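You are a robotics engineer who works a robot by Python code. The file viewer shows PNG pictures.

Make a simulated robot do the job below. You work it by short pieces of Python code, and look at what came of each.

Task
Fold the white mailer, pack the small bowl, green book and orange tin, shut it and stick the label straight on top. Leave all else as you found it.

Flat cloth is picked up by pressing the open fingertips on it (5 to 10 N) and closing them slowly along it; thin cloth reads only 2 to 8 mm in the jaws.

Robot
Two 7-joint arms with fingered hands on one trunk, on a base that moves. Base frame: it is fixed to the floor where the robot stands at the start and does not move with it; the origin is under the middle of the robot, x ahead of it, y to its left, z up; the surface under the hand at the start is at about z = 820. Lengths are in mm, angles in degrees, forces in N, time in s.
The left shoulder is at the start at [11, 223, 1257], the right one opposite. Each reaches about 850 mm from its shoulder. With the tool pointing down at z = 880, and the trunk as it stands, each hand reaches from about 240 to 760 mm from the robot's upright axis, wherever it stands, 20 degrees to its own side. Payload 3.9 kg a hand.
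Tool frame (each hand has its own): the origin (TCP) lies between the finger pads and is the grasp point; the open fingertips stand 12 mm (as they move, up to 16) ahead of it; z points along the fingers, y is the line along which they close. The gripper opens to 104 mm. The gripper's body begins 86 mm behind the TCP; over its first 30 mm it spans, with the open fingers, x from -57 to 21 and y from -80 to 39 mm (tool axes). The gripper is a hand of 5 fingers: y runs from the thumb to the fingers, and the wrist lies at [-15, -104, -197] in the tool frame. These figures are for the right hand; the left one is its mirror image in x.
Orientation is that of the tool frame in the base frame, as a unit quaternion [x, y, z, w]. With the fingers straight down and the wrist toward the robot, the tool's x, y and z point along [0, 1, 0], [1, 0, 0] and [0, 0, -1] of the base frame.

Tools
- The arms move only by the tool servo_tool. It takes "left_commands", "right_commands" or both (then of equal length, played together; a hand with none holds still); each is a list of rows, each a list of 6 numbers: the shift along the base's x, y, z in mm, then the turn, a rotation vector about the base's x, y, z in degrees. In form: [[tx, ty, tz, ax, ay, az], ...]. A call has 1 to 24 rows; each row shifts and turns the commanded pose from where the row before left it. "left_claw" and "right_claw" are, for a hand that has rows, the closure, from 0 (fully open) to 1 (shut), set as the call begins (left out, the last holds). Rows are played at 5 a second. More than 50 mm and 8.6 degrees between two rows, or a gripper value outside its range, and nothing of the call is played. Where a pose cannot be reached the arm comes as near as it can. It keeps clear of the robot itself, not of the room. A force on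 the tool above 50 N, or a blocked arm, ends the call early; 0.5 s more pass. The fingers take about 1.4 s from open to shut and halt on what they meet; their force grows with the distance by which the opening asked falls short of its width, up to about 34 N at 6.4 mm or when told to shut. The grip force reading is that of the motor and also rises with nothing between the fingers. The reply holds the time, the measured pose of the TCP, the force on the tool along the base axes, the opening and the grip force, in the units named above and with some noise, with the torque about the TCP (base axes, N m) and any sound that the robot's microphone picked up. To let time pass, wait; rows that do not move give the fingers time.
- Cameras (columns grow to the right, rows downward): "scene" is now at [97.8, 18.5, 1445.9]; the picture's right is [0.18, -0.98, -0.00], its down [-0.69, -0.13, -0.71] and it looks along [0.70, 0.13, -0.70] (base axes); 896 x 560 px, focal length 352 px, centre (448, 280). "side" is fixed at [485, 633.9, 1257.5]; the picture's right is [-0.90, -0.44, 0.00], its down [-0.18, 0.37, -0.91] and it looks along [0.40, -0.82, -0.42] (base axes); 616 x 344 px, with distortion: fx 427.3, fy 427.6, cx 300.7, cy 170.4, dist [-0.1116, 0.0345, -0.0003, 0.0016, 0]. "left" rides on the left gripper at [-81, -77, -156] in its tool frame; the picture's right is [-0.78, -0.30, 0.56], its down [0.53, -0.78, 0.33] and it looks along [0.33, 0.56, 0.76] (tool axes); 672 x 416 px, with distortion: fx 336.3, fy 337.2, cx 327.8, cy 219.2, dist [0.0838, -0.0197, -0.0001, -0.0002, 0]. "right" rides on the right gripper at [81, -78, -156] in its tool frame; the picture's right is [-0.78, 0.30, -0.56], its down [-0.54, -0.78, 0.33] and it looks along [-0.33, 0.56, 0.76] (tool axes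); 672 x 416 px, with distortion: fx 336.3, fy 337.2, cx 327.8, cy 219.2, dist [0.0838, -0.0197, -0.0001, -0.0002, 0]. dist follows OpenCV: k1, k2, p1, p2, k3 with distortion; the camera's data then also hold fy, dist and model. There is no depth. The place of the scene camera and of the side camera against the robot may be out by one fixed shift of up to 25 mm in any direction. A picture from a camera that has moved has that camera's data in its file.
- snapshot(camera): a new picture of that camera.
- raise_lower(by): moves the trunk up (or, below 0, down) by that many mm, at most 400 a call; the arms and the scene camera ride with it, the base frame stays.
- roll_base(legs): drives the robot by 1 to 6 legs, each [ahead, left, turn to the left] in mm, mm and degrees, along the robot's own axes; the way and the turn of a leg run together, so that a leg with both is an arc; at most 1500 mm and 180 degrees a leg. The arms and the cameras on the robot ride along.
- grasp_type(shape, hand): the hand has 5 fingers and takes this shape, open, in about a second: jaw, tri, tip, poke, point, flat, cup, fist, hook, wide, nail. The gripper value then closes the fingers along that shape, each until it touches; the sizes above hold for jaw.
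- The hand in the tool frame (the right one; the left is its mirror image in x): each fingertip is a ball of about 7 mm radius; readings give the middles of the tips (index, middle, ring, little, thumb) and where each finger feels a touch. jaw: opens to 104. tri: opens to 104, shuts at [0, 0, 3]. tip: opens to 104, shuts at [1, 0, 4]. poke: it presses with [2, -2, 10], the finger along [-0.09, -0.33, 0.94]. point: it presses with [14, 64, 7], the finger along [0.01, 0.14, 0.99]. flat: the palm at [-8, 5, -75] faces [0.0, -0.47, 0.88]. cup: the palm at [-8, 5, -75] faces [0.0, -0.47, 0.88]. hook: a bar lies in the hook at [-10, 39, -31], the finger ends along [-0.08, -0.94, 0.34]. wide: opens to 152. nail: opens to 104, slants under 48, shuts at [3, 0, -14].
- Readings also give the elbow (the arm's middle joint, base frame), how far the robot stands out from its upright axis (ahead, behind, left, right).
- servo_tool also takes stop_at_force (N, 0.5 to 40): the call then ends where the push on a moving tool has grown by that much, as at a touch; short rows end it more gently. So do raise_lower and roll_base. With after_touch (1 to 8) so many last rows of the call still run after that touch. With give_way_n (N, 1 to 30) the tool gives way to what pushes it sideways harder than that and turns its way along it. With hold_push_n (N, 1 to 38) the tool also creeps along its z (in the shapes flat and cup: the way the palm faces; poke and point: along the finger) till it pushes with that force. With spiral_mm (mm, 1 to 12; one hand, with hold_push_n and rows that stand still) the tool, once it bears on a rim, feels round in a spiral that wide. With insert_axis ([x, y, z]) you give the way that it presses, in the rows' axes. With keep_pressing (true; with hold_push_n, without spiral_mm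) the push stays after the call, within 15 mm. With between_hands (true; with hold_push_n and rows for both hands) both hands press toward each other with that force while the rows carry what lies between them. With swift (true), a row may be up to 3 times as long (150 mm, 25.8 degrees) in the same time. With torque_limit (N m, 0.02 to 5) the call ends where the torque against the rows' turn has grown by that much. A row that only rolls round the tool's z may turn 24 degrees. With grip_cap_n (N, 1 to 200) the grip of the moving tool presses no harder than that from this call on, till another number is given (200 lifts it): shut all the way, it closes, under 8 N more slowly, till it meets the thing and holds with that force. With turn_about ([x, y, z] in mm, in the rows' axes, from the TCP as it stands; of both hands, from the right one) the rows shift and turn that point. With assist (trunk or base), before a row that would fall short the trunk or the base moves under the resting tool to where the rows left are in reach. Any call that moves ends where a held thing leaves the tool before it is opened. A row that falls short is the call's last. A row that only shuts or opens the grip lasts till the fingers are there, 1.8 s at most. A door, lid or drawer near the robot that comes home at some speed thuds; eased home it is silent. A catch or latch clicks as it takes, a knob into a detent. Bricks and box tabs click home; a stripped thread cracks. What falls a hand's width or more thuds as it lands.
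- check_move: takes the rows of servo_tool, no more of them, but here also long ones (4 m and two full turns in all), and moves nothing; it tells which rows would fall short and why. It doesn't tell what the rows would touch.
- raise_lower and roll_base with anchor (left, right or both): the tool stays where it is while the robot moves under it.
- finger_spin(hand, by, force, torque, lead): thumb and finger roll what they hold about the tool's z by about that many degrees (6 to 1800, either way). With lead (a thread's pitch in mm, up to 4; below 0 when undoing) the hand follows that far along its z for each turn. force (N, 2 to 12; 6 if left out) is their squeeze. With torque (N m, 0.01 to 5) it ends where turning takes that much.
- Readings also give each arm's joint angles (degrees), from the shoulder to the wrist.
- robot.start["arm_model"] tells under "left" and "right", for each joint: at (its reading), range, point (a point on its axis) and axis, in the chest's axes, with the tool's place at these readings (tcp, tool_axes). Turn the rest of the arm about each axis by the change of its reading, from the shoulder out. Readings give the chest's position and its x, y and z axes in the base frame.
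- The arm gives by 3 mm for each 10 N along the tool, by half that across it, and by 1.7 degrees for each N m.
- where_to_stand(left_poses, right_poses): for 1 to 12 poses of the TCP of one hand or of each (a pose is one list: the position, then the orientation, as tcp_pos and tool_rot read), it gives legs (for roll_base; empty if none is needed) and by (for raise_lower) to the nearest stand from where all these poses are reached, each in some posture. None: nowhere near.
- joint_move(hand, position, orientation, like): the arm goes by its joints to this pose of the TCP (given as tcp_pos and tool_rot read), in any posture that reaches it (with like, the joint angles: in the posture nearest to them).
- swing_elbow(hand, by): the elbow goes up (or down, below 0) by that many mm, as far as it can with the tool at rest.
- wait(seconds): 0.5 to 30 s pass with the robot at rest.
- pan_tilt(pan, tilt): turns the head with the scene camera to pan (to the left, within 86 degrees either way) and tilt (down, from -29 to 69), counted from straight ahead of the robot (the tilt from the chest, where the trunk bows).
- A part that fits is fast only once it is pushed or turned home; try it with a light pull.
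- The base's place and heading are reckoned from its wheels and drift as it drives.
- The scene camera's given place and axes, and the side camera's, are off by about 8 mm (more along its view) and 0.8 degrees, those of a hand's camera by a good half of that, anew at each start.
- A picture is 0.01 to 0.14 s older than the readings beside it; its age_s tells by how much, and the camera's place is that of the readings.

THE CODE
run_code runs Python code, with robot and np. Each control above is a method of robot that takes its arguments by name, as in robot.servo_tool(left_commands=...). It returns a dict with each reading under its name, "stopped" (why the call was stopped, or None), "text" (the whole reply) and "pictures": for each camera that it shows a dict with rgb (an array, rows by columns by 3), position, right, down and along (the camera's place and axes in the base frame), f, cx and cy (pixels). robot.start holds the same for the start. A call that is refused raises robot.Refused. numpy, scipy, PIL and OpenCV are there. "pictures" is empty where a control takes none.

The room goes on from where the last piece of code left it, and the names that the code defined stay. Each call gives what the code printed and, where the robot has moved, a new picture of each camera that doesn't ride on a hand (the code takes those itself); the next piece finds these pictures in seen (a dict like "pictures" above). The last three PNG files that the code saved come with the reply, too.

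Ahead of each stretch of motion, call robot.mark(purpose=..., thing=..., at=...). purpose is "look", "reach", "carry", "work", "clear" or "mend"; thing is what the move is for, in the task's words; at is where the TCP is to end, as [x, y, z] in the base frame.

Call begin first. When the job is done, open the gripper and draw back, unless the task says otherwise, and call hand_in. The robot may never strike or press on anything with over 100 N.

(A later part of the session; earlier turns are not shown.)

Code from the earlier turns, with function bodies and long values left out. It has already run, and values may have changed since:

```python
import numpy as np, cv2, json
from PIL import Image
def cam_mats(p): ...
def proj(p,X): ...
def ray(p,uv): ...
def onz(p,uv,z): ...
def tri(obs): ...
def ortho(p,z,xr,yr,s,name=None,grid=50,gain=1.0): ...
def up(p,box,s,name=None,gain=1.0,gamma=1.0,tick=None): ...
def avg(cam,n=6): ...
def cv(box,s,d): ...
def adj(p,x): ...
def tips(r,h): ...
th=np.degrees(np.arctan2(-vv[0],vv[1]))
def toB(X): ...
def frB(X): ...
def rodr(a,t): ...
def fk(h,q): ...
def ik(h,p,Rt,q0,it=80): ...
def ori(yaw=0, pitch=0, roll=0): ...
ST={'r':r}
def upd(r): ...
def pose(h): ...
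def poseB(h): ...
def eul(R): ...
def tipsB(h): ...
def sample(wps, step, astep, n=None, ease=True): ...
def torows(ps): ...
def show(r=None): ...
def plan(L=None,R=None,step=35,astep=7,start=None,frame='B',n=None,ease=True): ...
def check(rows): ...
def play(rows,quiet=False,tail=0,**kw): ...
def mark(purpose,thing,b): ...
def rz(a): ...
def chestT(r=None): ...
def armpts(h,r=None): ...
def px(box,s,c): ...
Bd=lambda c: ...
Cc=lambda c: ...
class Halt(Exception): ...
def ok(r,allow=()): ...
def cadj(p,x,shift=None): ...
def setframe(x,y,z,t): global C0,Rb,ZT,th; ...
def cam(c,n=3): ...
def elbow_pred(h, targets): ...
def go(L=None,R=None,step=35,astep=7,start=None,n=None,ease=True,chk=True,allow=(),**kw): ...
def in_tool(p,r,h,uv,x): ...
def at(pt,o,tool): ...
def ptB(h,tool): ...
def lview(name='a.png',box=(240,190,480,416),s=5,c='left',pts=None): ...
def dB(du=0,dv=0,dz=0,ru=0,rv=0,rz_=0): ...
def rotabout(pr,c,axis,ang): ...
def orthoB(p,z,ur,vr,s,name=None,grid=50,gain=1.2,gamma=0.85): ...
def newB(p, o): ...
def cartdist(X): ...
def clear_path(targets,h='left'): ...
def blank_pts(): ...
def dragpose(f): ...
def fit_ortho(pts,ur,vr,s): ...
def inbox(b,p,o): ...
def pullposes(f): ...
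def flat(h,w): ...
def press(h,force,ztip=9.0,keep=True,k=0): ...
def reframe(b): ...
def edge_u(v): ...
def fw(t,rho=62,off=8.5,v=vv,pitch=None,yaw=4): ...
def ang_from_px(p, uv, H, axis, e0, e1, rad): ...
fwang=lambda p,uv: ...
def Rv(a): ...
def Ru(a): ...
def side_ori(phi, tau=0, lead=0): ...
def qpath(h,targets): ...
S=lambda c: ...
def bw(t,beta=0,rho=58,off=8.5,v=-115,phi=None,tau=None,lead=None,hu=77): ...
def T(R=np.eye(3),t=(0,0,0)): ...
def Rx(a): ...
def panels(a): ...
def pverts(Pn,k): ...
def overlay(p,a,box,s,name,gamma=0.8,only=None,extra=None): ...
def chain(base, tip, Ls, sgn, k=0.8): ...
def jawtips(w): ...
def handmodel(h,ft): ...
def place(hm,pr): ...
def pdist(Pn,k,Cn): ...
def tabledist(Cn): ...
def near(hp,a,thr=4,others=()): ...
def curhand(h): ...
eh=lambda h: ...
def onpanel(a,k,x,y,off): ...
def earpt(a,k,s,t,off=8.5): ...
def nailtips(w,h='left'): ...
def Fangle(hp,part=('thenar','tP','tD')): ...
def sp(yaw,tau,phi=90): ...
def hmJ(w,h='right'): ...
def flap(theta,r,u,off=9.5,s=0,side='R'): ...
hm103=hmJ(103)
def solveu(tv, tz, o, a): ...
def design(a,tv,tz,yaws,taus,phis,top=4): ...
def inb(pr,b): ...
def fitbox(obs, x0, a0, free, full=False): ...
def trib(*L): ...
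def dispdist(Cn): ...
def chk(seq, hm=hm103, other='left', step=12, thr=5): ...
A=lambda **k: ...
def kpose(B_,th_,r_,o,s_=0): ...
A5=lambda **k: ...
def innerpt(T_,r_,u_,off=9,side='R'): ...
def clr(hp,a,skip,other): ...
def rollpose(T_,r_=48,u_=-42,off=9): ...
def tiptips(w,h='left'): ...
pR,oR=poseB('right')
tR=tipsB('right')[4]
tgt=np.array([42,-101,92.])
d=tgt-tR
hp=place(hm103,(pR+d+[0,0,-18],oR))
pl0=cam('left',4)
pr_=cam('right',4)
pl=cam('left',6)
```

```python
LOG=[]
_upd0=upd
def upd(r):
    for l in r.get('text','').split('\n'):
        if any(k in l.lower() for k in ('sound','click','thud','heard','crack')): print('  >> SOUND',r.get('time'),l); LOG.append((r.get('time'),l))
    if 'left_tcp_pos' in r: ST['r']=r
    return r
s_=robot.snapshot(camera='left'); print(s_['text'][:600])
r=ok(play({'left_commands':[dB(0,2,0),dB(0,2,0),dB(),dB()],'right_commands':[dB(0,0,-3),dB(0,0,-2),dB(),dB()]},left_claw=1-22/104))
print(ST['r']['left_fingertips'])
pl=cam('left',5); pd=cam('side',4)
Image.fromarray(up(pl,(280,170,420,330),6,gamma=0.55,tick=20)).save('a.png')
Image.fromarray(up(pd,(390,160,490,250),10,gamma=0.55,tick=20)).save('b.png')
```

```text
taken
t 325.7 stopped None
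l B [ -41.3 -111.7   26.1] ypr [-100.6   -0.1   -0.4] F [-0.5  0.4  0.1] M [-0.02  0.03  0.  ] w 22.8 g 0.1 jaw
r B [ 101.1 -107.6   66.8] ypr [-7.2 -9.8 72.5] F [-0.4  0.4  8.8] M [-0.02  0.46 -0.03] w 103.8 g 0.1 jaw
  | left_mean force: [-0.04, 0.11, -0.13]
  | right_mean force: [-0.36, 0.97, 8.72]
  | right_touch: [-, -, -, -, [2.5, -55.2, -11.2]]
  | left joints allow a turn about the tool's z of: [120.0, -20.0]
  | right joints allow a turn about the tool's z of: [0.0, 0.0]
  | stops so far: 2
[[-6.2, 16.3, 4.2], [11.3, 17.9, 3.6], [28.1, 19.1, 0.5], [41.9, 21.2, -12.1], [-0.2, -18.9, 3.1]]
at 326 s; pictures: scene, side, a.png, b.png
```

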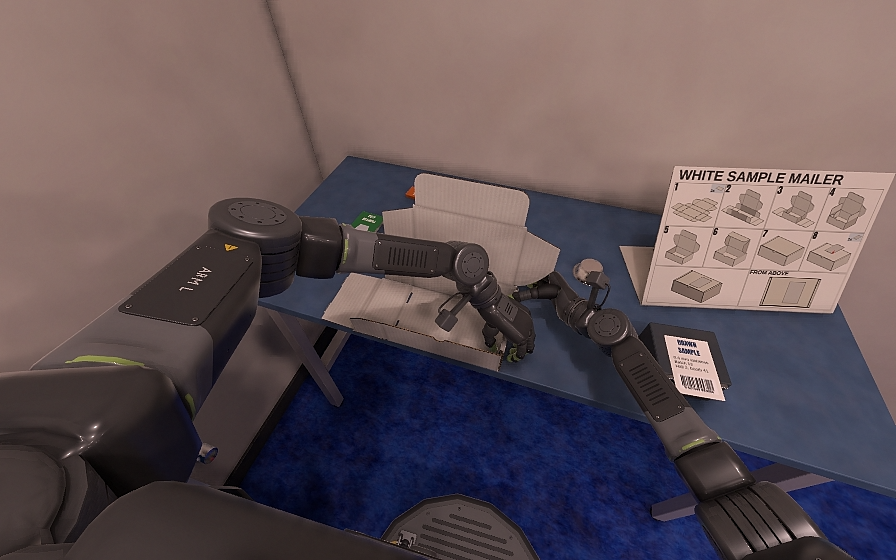

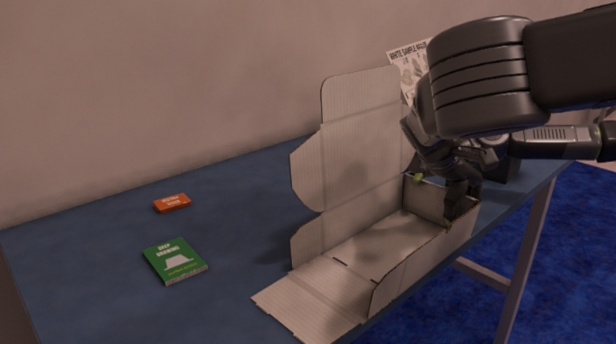

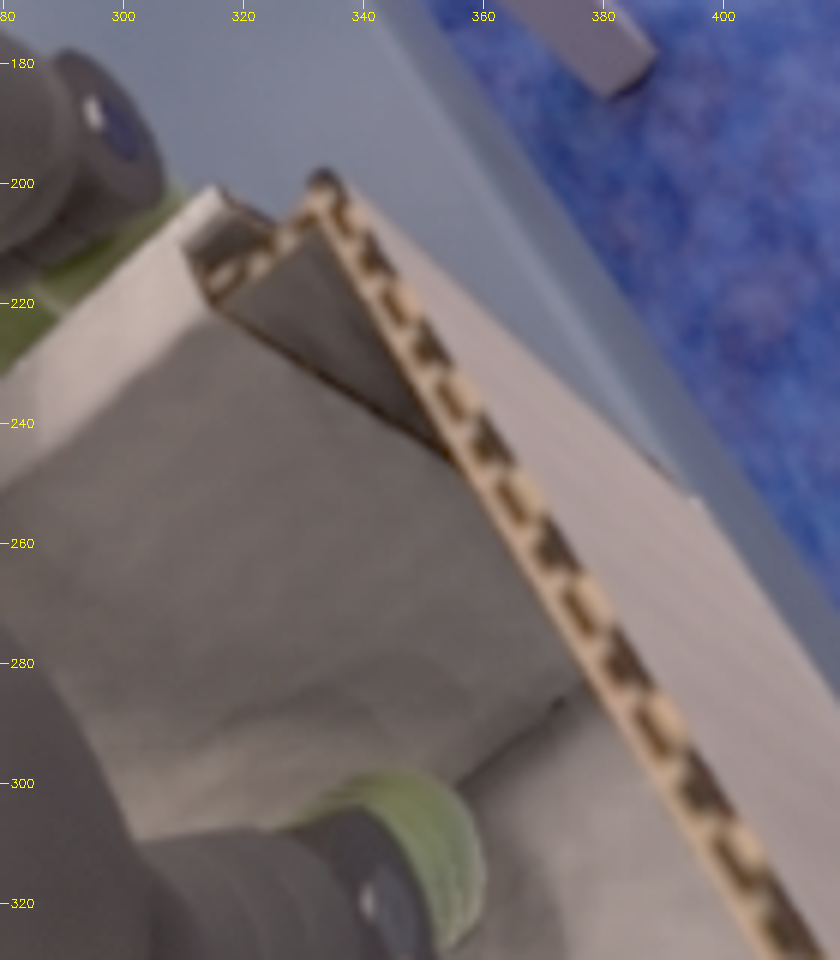

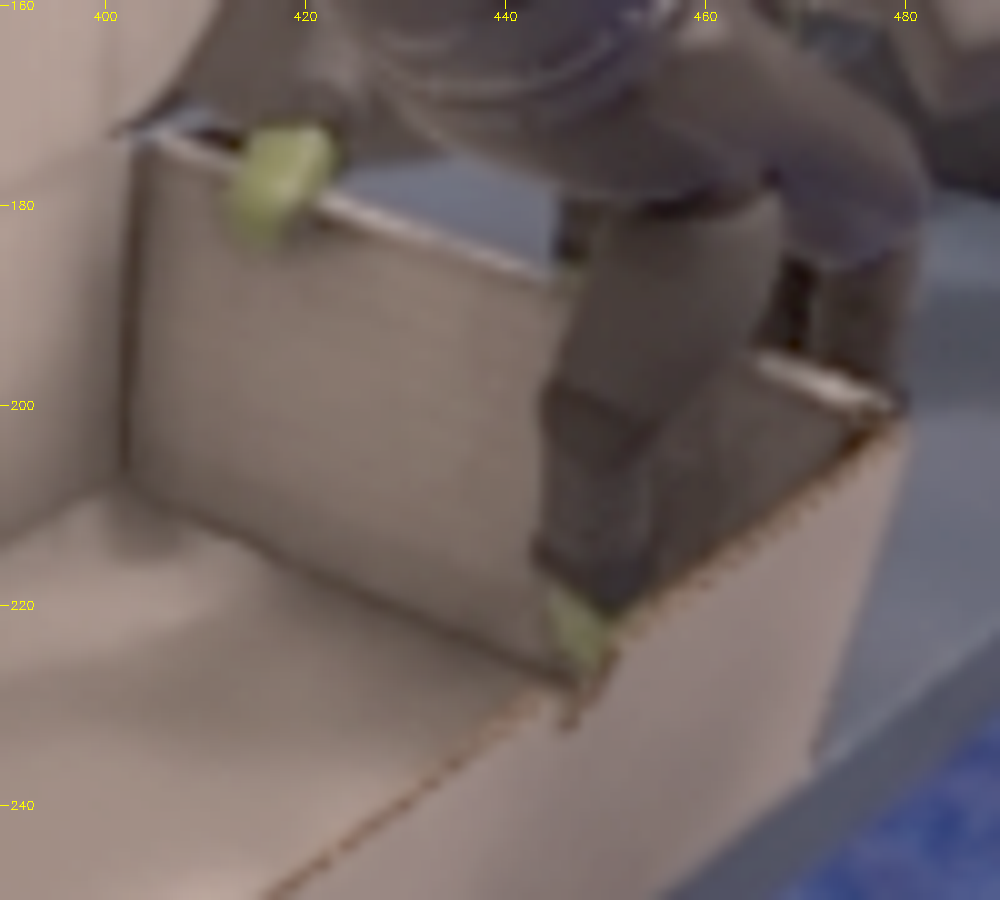

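```python
r=ok(play({'left_commands':[dB(0,-2,0),dB(0,-2,0),dB(),dB()]},left_claw=1.0,grip_cap_n=22))
print(ori(-90,6,0)[:,1],(Ru(-6)@ori(-90,0,0))[:,1])
r=ok(play({'left_commands':[dB(0,0,-1.6,-1.2,0,0)]*6+[dB()]},stop_at_force=28),allow=('force',))
print(ST['r']['left_fingertips'])
pl=cam('left',5); pd=cam('side',4)
Image.fromarray(up(pl,(280,150,420,330),6,gamma=0.55,tick=20)).save('a.png')
Image.fromarray(up(pd,(390,160,490,250),10,gamma=0.55,tick=20)).save('b.png')
```

```text
t 327.0 stopped None
l B [ -40.4 -115.1   24.5] ypr [-100.6   -0.3   -0.3] F [0.7 1.2 0. ] M [ 0.02 -0.03  0.01] w 5.8 g 22.1 jaw
r B [ 101.1 -107.8   66.8] ypr [-7.2 -9.8 72.5] F [0.6 0.8 8.2] M [-0.02  0.46  0.  ] w 103.8 g 0.1 jaw
  | left_mean force: [0.27, 0.49, 0.2]
  | left_touch: [[-6.8, 1.2, 3.9], [10.3, -1.8, 3.2], -, -, [-0.1, -10.3, 2.7]]
  | right_mean force: [-0.18, 0.66, 8.45]
  | right_touch: [-, -, -, -, [2.7, -55.2, -11.3]]
  | left joints allow a turn about the tool's z of: [120.0, -20.0]
  | stops so far: 2
[ 0.         -0.9945219   0.10452846] [ 0.         -0.9945219   0.10452846]
t 328.6 stopped None
l B [ -38.9 -116.3   24.9] ypr [-100.4    6.9    1.3] F [ 0.3  3.  16.9] M [ 0.21 -0.03  0.01] w 1.7 g 22.1 jaw
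r B [ 100.3 -107.4   66. ] ypr [-7.1 -9.5 72.3] F [ 0.6 -0.   7.9] M [-0.05  0.42  0.01] w 103.8 g 0.1 jaw
  | left_touch: [[-10.3, 0.7, 3.1], [9.6, -1.7, 2.6], [27.2, -3.9, -1.5], -, [-1.4, -10.0, 2.8]]
  | right_touch: [-, -, -, -, [3.4, -54.0, -11.3]]
  | left joints allow a turn about the tool's z of: [120.0, -20.0]
  | stops so far: 2
[[-8.7, 5.6, 3.9], [10.9, 2.4, 2.0], [26.6, 0.6, 0.4], [42.2, 1.9, -12.1], [-1.5, -13.6, 3.2]]
at 329 s; pictures: scene, side, a.png, b.png
```

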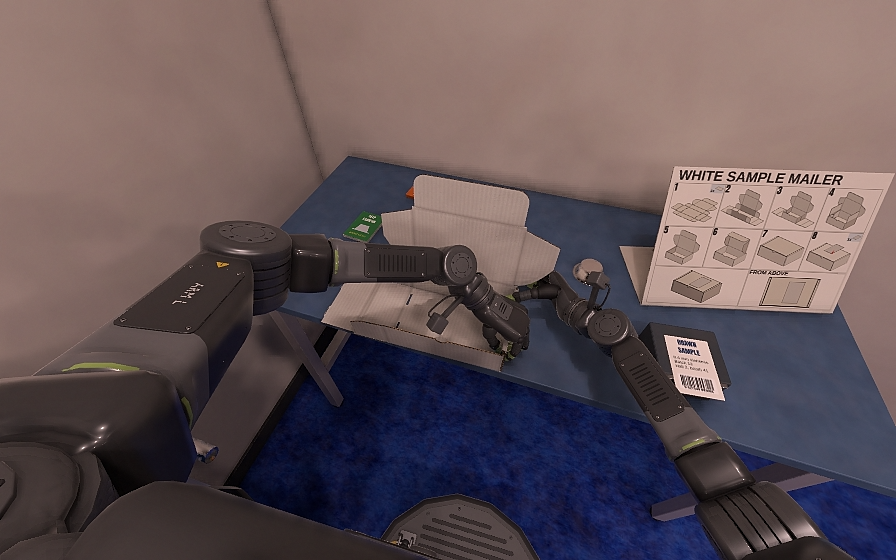

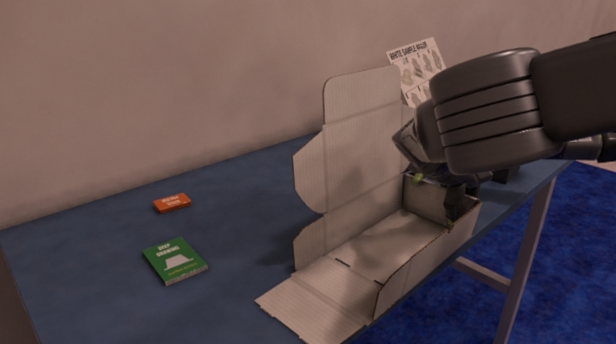

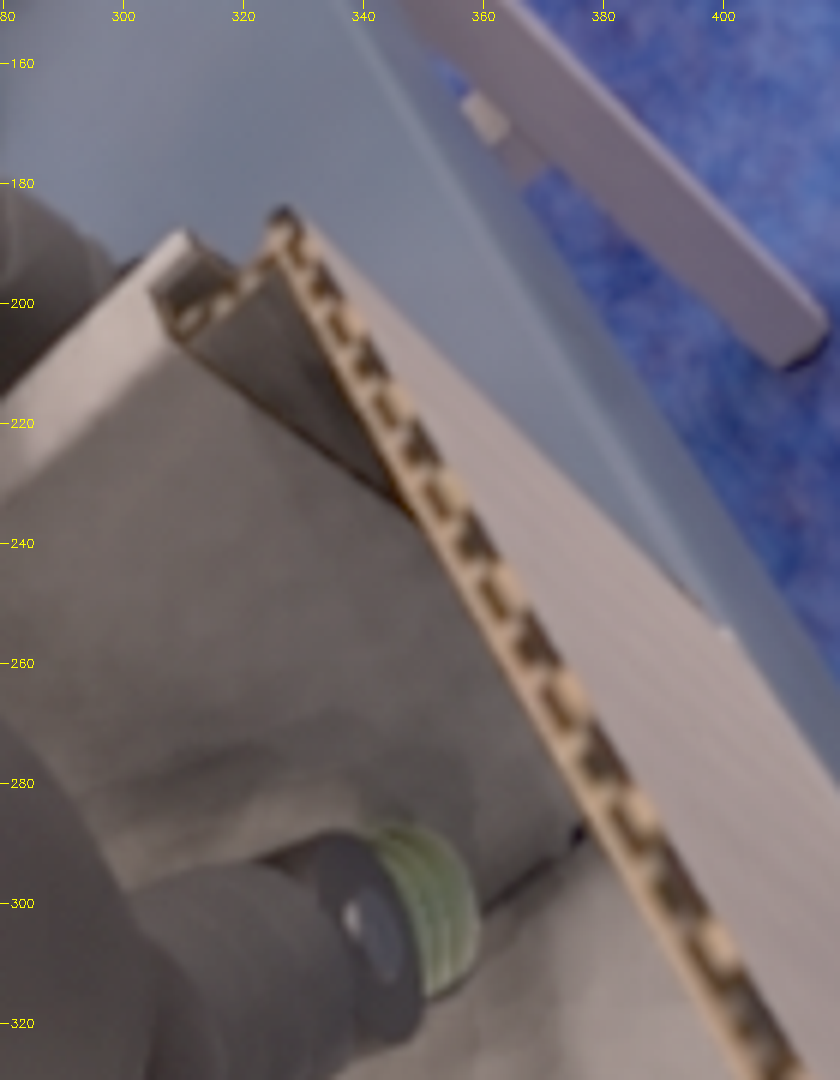

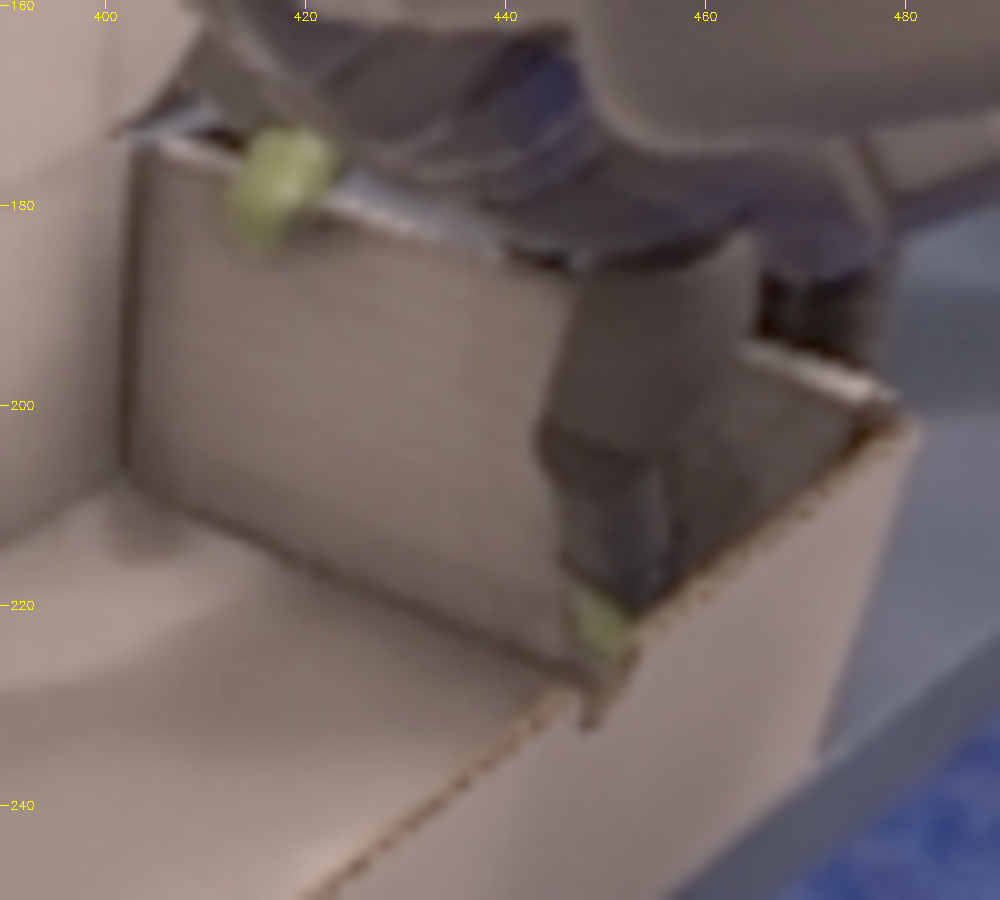

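```python
mark('clear','white mailer (right side wall)',(-35,-113,100))
r=ok(play({'left_commands':[dB(0,0,5,3,0,0),dB(0,2,5,3,0,0),dB(0,1,2)]},left_claw=1-24/104,quiet=True))
oT=ori(-92,5,0)
go(L=[(np.array([-38,-112,60.]),ori(-96,2,0)),(np.array([-28,-114,104.]),oT)],step=16)
pl=cam('left',5); ps=cam('scene',3); pd=cam('side',4)
Image.fromarray(up(pl,(240,180,460,416),4.4,gamma=0.6,tick=20)).save('a.png')
overlay(pl,A5(sR=90,iR=90,F=85,B=85),(240,180,460,416),4.4,'c.png',only=['outR','stripR','inR','front','base'])
Image.fromarray(up(pd,(390,160,490,250),10,gamma=0.55,tick=20)).save('b.png')
```

```text
t 331.4 stopped None
l B [ -27.1 -115.7  103.4] ypr [-91.8   5.1   0.3] F [-0.4  0.8 -0.7] M [-0.04 -0.01  0.01] w 24.5 g 0.2 jaw
r B [ 102.  -107.4   65.7] ypr [-7.1 -9.6 72.5] F [0.4 0.8 7.6] M [-0.03  0.42 -0.03] w 103.8 g 0.0 jaw
  | right_touch: [-, -, -, -, [2.8, -54.3, -12.3]]
  | left joints allow a turn about the tool's z of: [130.0, -10.0]
  | stops so far: 2
at 331 s; pictures: scene, side, a.png, c.png, b.png
```

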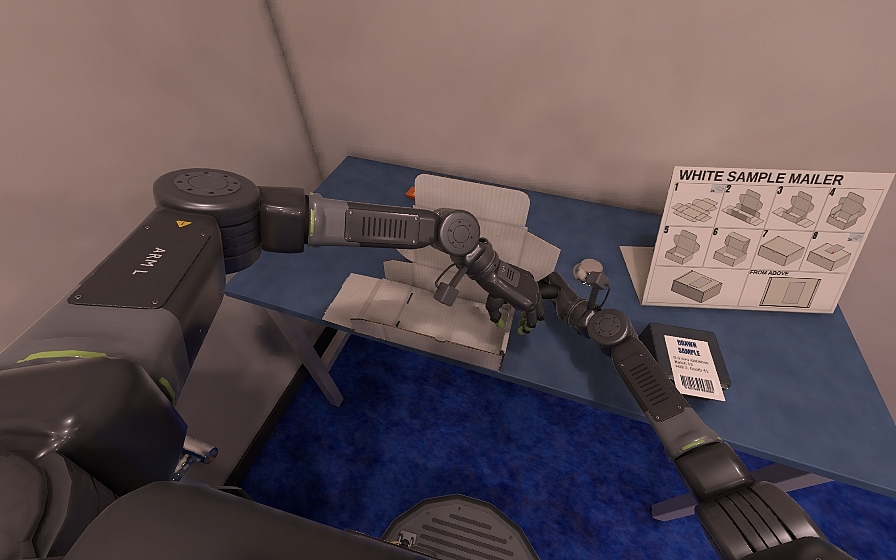

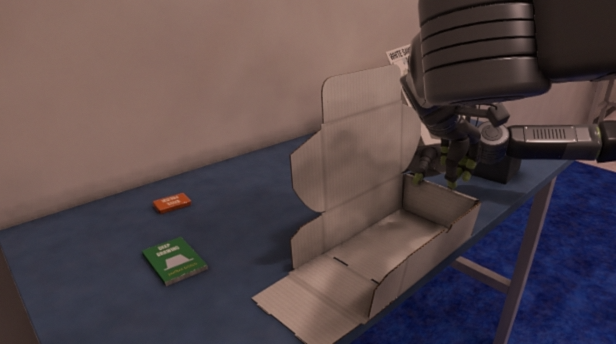

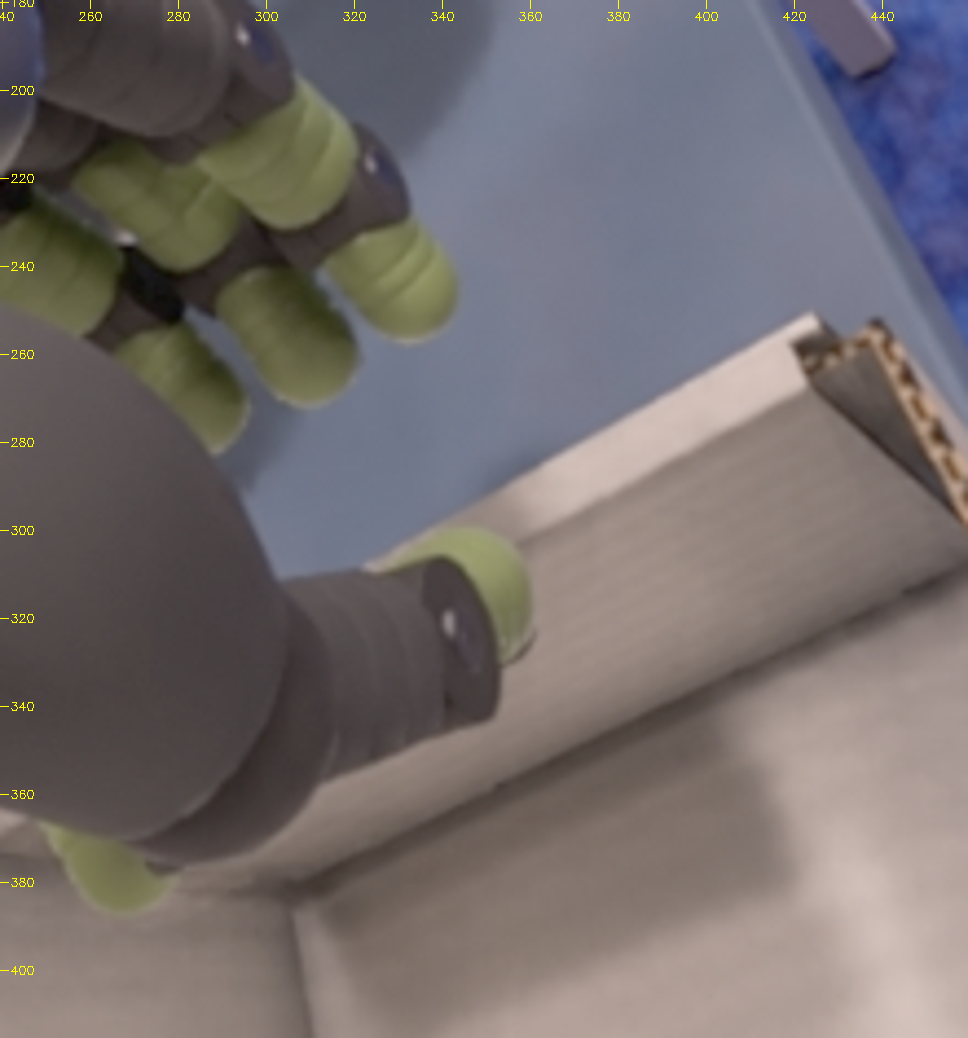

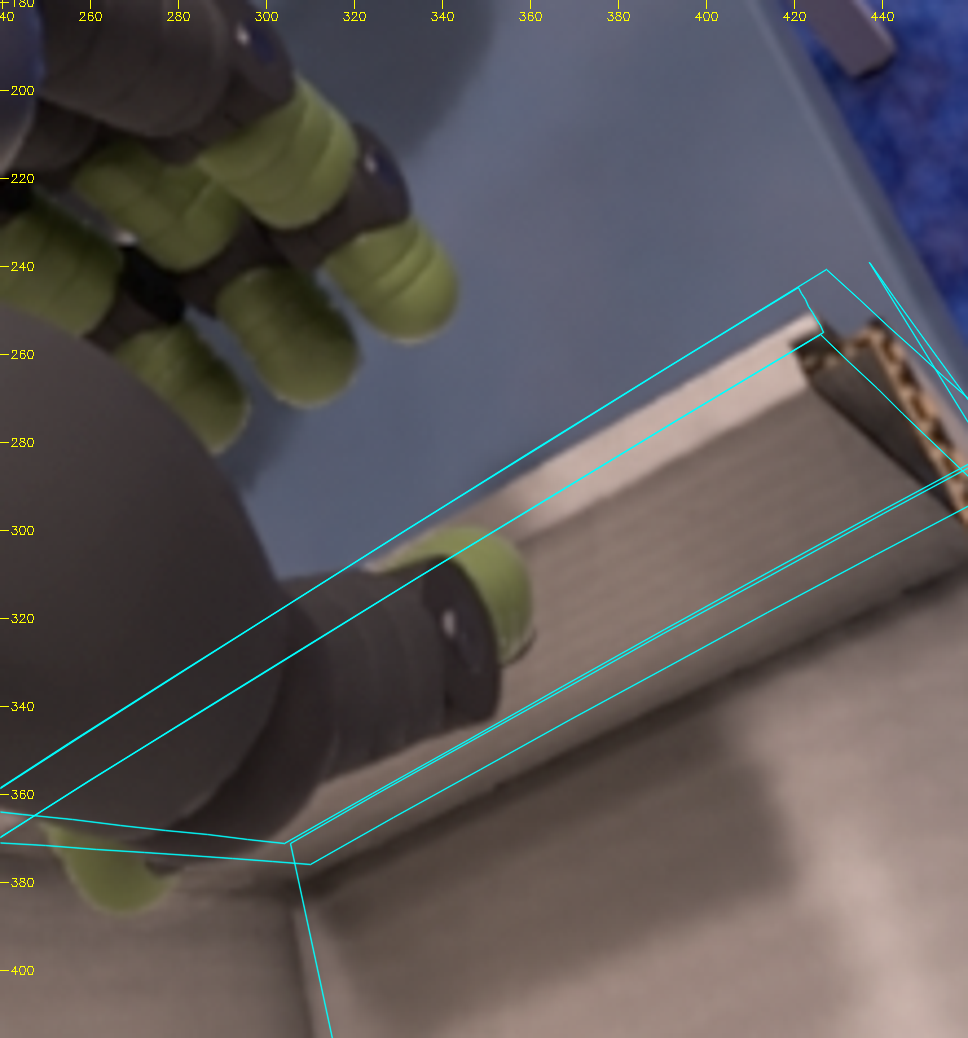

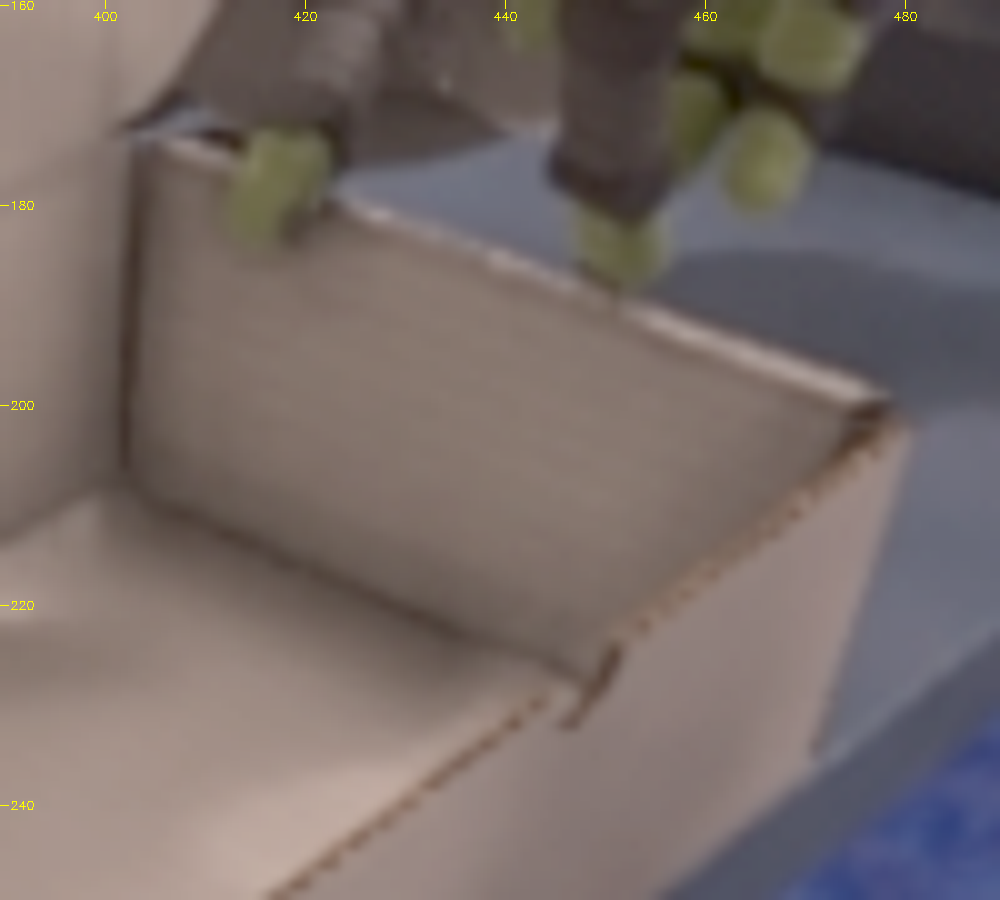

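```python
show(ST['r']) if callable(show) else None
```

```text
t 331.4 stopped None
l B [ -27.1 -115.7  103.4] ypr [-91.8   5.1   0.3] F [-0.4  0.8 -0.7] M [-0.04 -0.01  0.01] w 24.5 g 0.2 jaw
r B [ 102.  -107.4   65.7] ypr [-7.1 -9.6 72.5] F [0.4 0.8 7.6] M [-0.03  0.42 -0.03] w 103.8 g 0.0 jaw
  | right_touch: [-, -, -, -, [2.8, -54.3, -12.3]]
  | left joints allow a turn about the tool's z of: [130.0, -10.0]
  | stops so far: 2
at 331 s; pictures: none, as the robot has not moved
```

```python
ps=cam('scene');pd=cam('side');pl=cam('left');pr=cam('right')
aN=A5(F=86,B=86,sR=90,iR=90,L=-60)
Image.fromarray(ps['rgb']).save('a.png')
up(ps,(300,220,620,480),3.5,'b.png',gamma=0.9,tick=20)
Image.fromarray(np.vstack([pl['rgb'],pr['rgb']])).save('c.png')
```

```text
at 331 s; pictures: a.png, b.png, c.png
```

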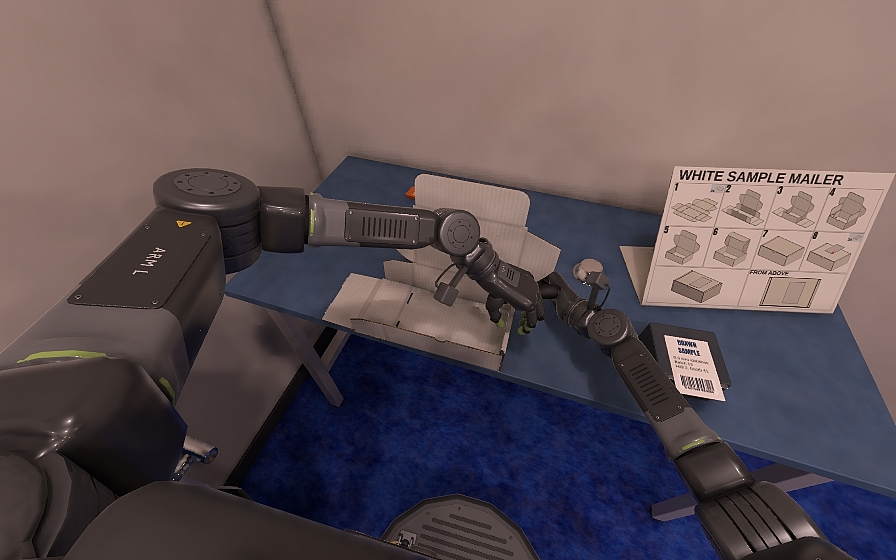

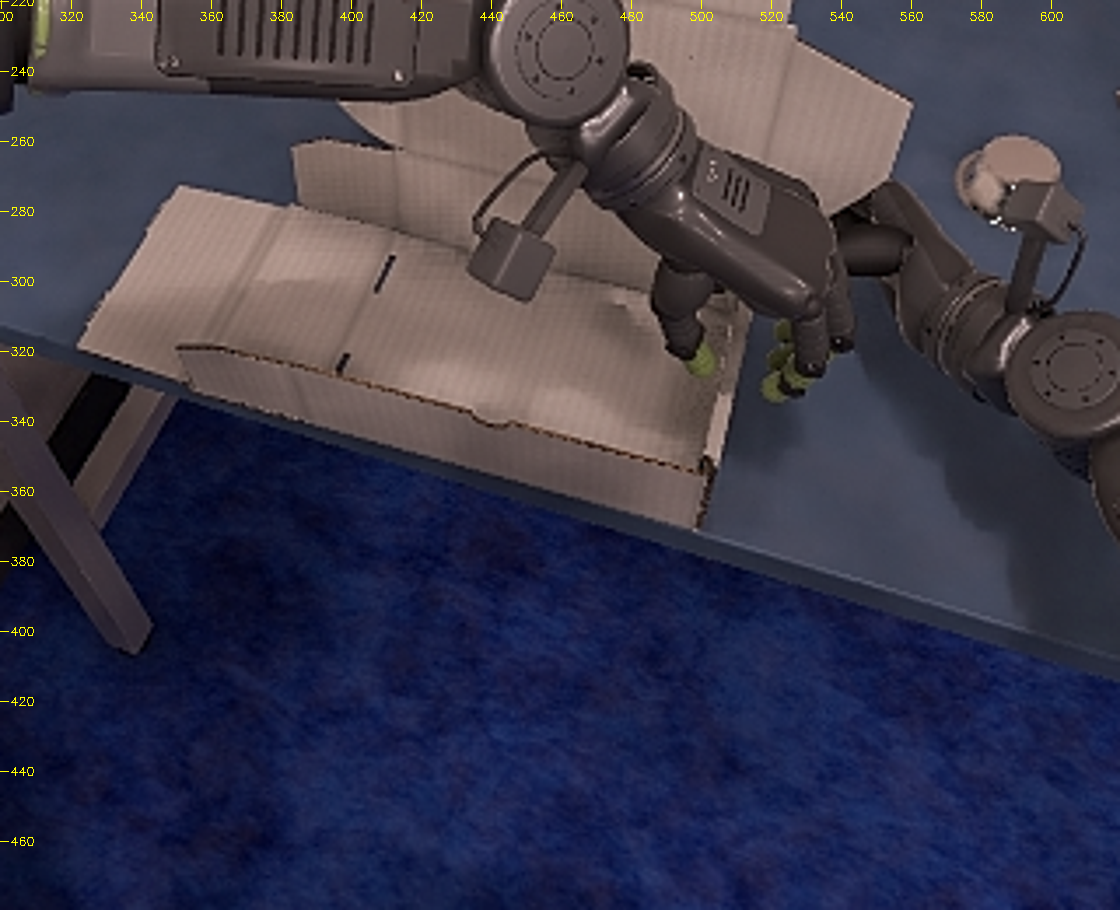

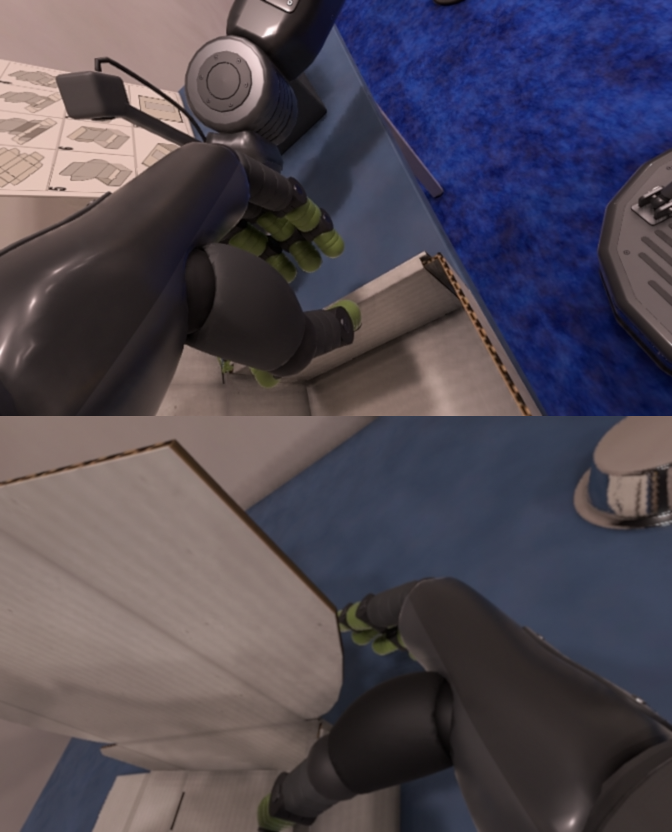

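```python
up(ps,(310,250,530,390),5,'a.png',gamma=0.9,tick=20)
up(pl,(280,230,540,416),4,'b.png',gamma=0.6,tick=20)
Image.fromarray(pd['rgb']).resize((1232,688),Image.BICUBIC).save('c.png')
```

```text
at 331 s; pictures: a.png, b.png, c.png
```

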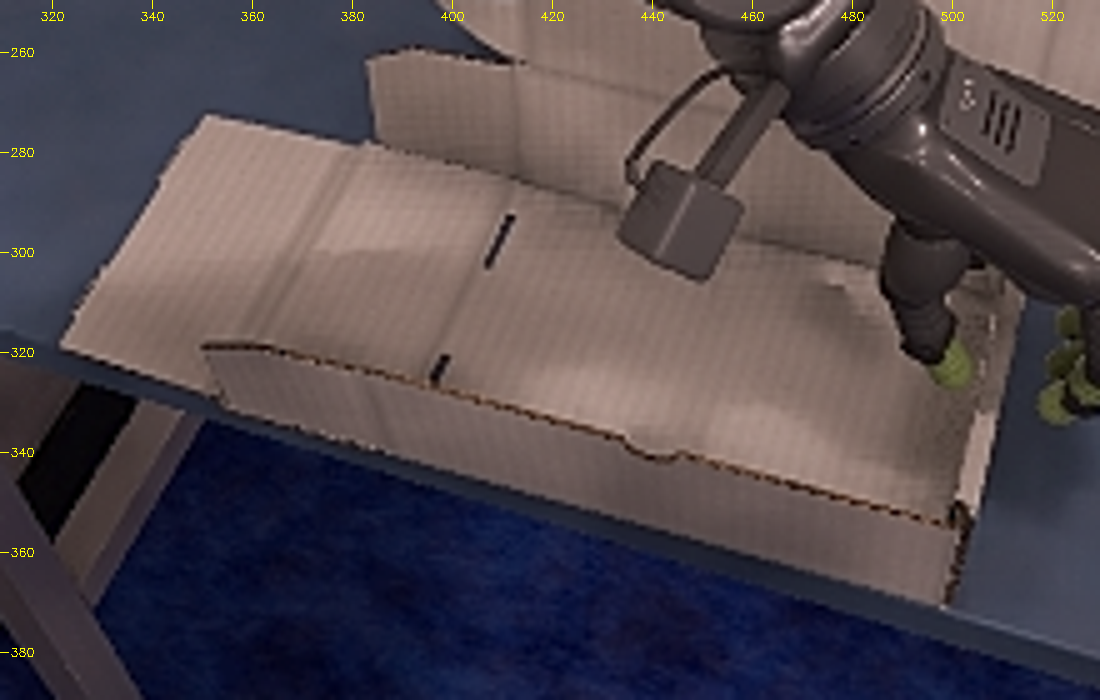

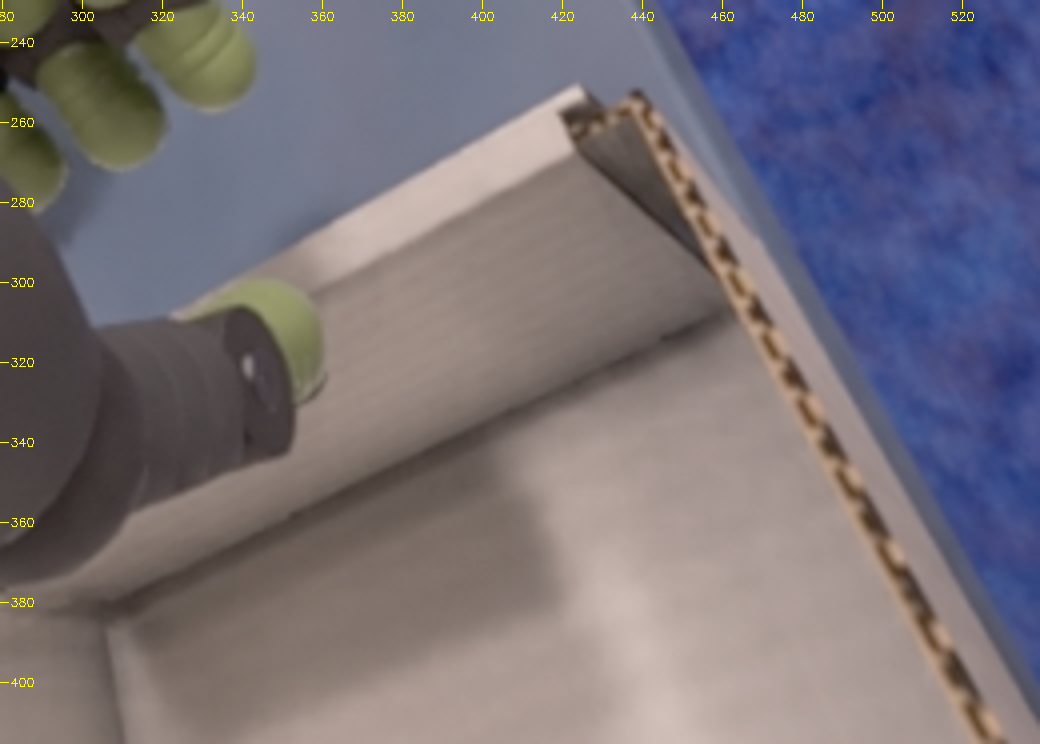

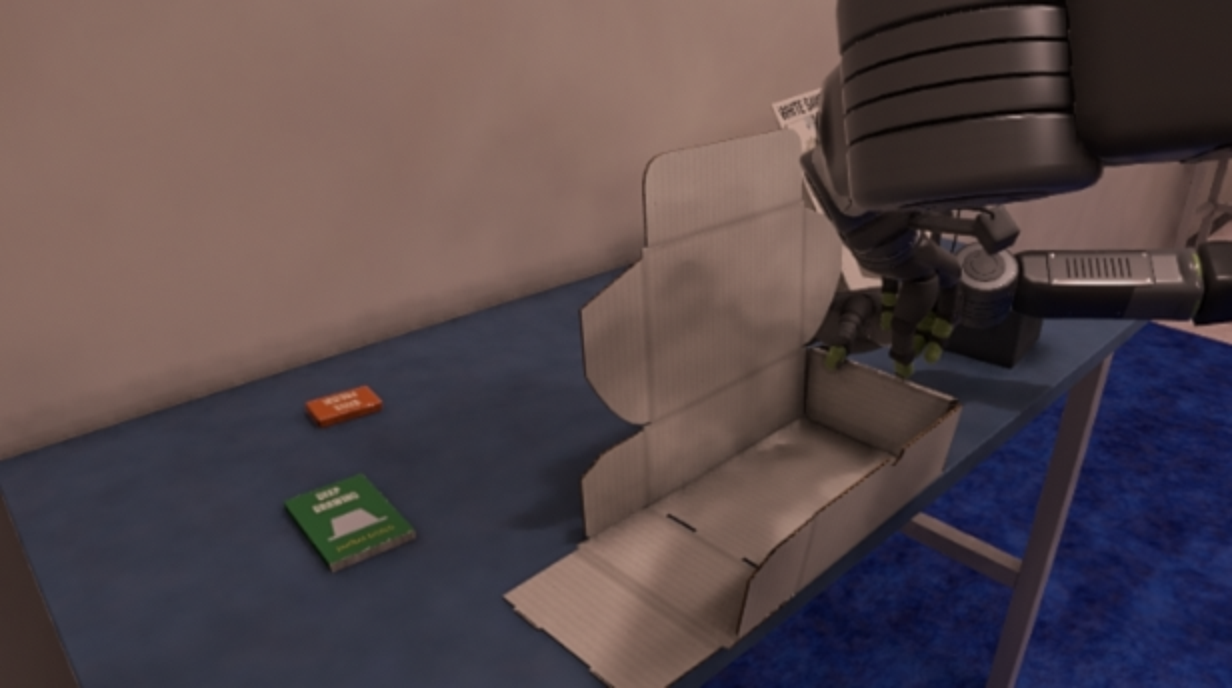

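```python
obs=[(ps,(310,250),5,[('inL',74.5,-71,208,115),('inL',74.5,71,60,347),('base',56,112.5,512,215),('base',26,112.5,488,267),('base',-26,112.5,445,355),('front',0,118,945,603),('front',77,118,965,524),('front',66,0,655,461),('back',78,118,515,62)]),
(pd,(0,0),2,[('inL',74.5,-71,504,597),('base',56,112.5,668,516),('base',26,112.5,696,530),('back',78,118,648,425),('lid',150,110,645,248),('base',77,-112,805,420),('front',77,118,960,403)]),
(pl,(280,230),4,[('front',77,118,638,95),('base',75,-111,105,615),('inR',0,-74,578,150)])]
aN=A5(F=86,B=86,sR=90,iR=90,L=0)
z,aN=fitbox(obs,(0,5,-2),aN,['F','B','L','oR'])
overlay(ps,aN,(300,160,600,400),4,None)
```

```text
pose [ 9.4  3.8 -2.7] {'F': 84.4, 'B': 86.6, 'L': -2.4, 'oR': 88.4} rms 1.24 max 3.0
at 331 s; pictures: none, as the robot has not moved
```

```python
reframe(z[:3]); show(ST['r'])
print(tipsB('left').round(1)); print(tipsB('right').round(1))
overlay(ps,aN,(300,160,600,400),4,'a.png')
overlay(pl,aN,(200,200,600,416),3,'b.png',gamma=0.6,only=['front','inR','outR','stripR','back','base','eFR'])
print([ (v,round(edge_u(v),1)) for v in (-200,-120,0,120,200,280)], th)
```

```text
t 331.4 stopped None
l B [ -30.9 -121.   103.4] ypr [-89.1   5.1   0.3] F [-0.4  0.8 -0.7] M [-0.04 -0.01  0.01] w 24.5 g 0.2 jaw
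r B [  97.7 -106.7   65.7] ypr [-4.4 -9.6 72.5] F [0.4 0.8 7.6] M [-0.05  0.42 -0.03] w 103.8 g 0.0 jaw
  | right_touch: [-, -, -, -, [2.8, -54.3, -12.3]]
  | left joints allow a turn about the tool's z of: [130.0, -10.0]
  | stops so far: 2
[[ -36.6 -140.   101. ]
 [ -20.  -140.1  101.1]
 [  -4.  -140.1  105.1]
 [  11.2 -139.8  117.7]
 [ -31.4 -100.6   98.4]]
[[ 157.  -106.4   60.5]
 [ 154.2 -110.6   44.6]
 [ 151.  -118.6   29.9]
 [ 145.3 -142.2   22.1]
 [  41.   -99.3   81.7]]
[(-200, np.float64(-81.0)), (-120, np.float64(-80.2)), (0, np.float64(-79.0)), (120, np.float64(-77.8)), (200, np.float64(-77.0)), (280, np.float64(-76.2))] -19.900558580497336
at 331 s; pictures: a.png, b.png
```

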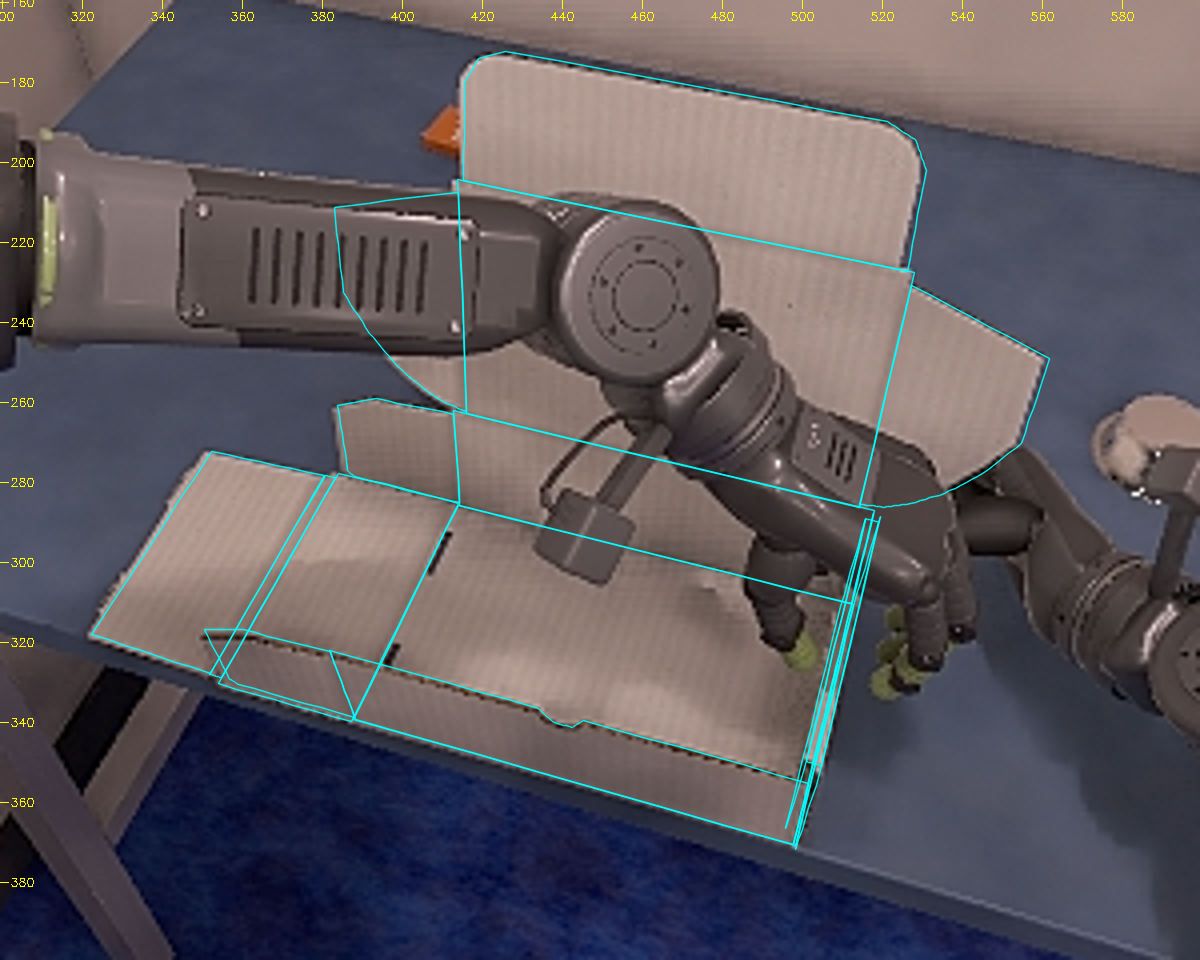

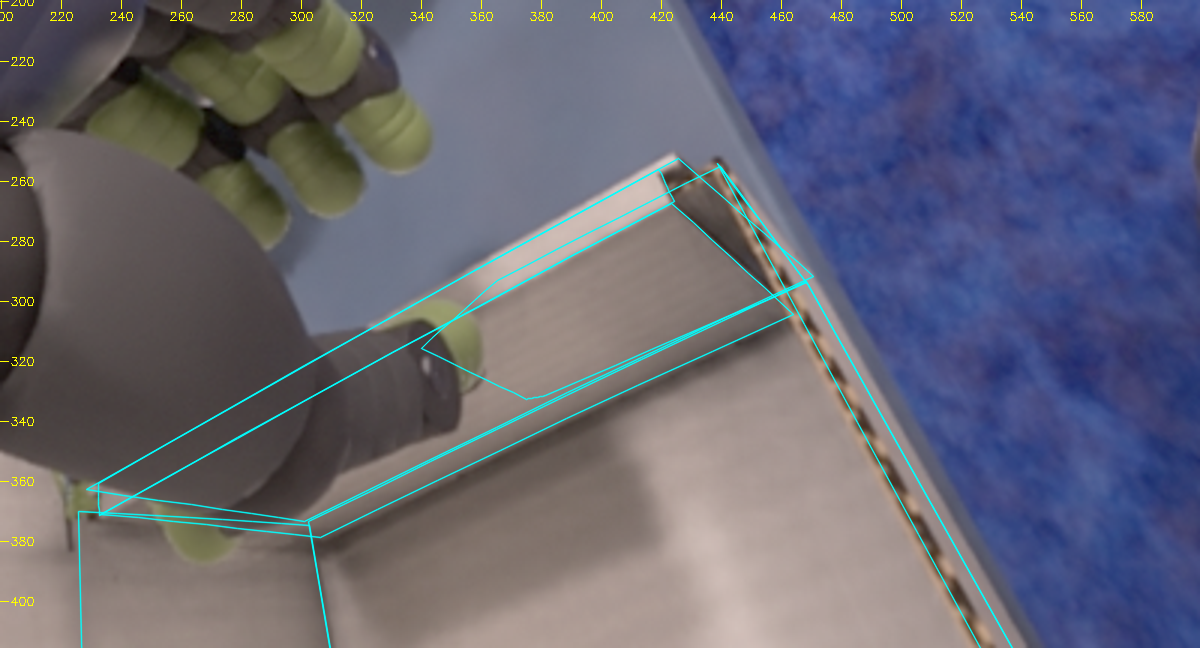

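```python
pl=cam('left',10)
im=up(pl,(330,290,480,380),8,None,gamma=0.8,gain=1.6,tick=10)
im2=im.copy()
for (u,v) in [(26,110.5),(56,110.5),(26,114.5),(56,114.5),(-26,110.5),(-56,110.5),(-26,114.5),(-56,114.5)]:
    q=proj(pl,frB([[u,-v,2]]))[0]; cv2.circle(im2,(int((q[0]-330+.5)*8),int((q[1]-290+.5)*8)),3,(255,0,0),-1)
Image.fromarray(im).save('a.png'); Image.fromarray(im2).save('b.png')
pd=cam('side',10)
up(pd,(385,160,495,250),10,'c.png',gamma=0.8,gain=1.5)
print(LOG)
```

```text
[]
at 331 s; pictures: a.png, b.png, c.png
```

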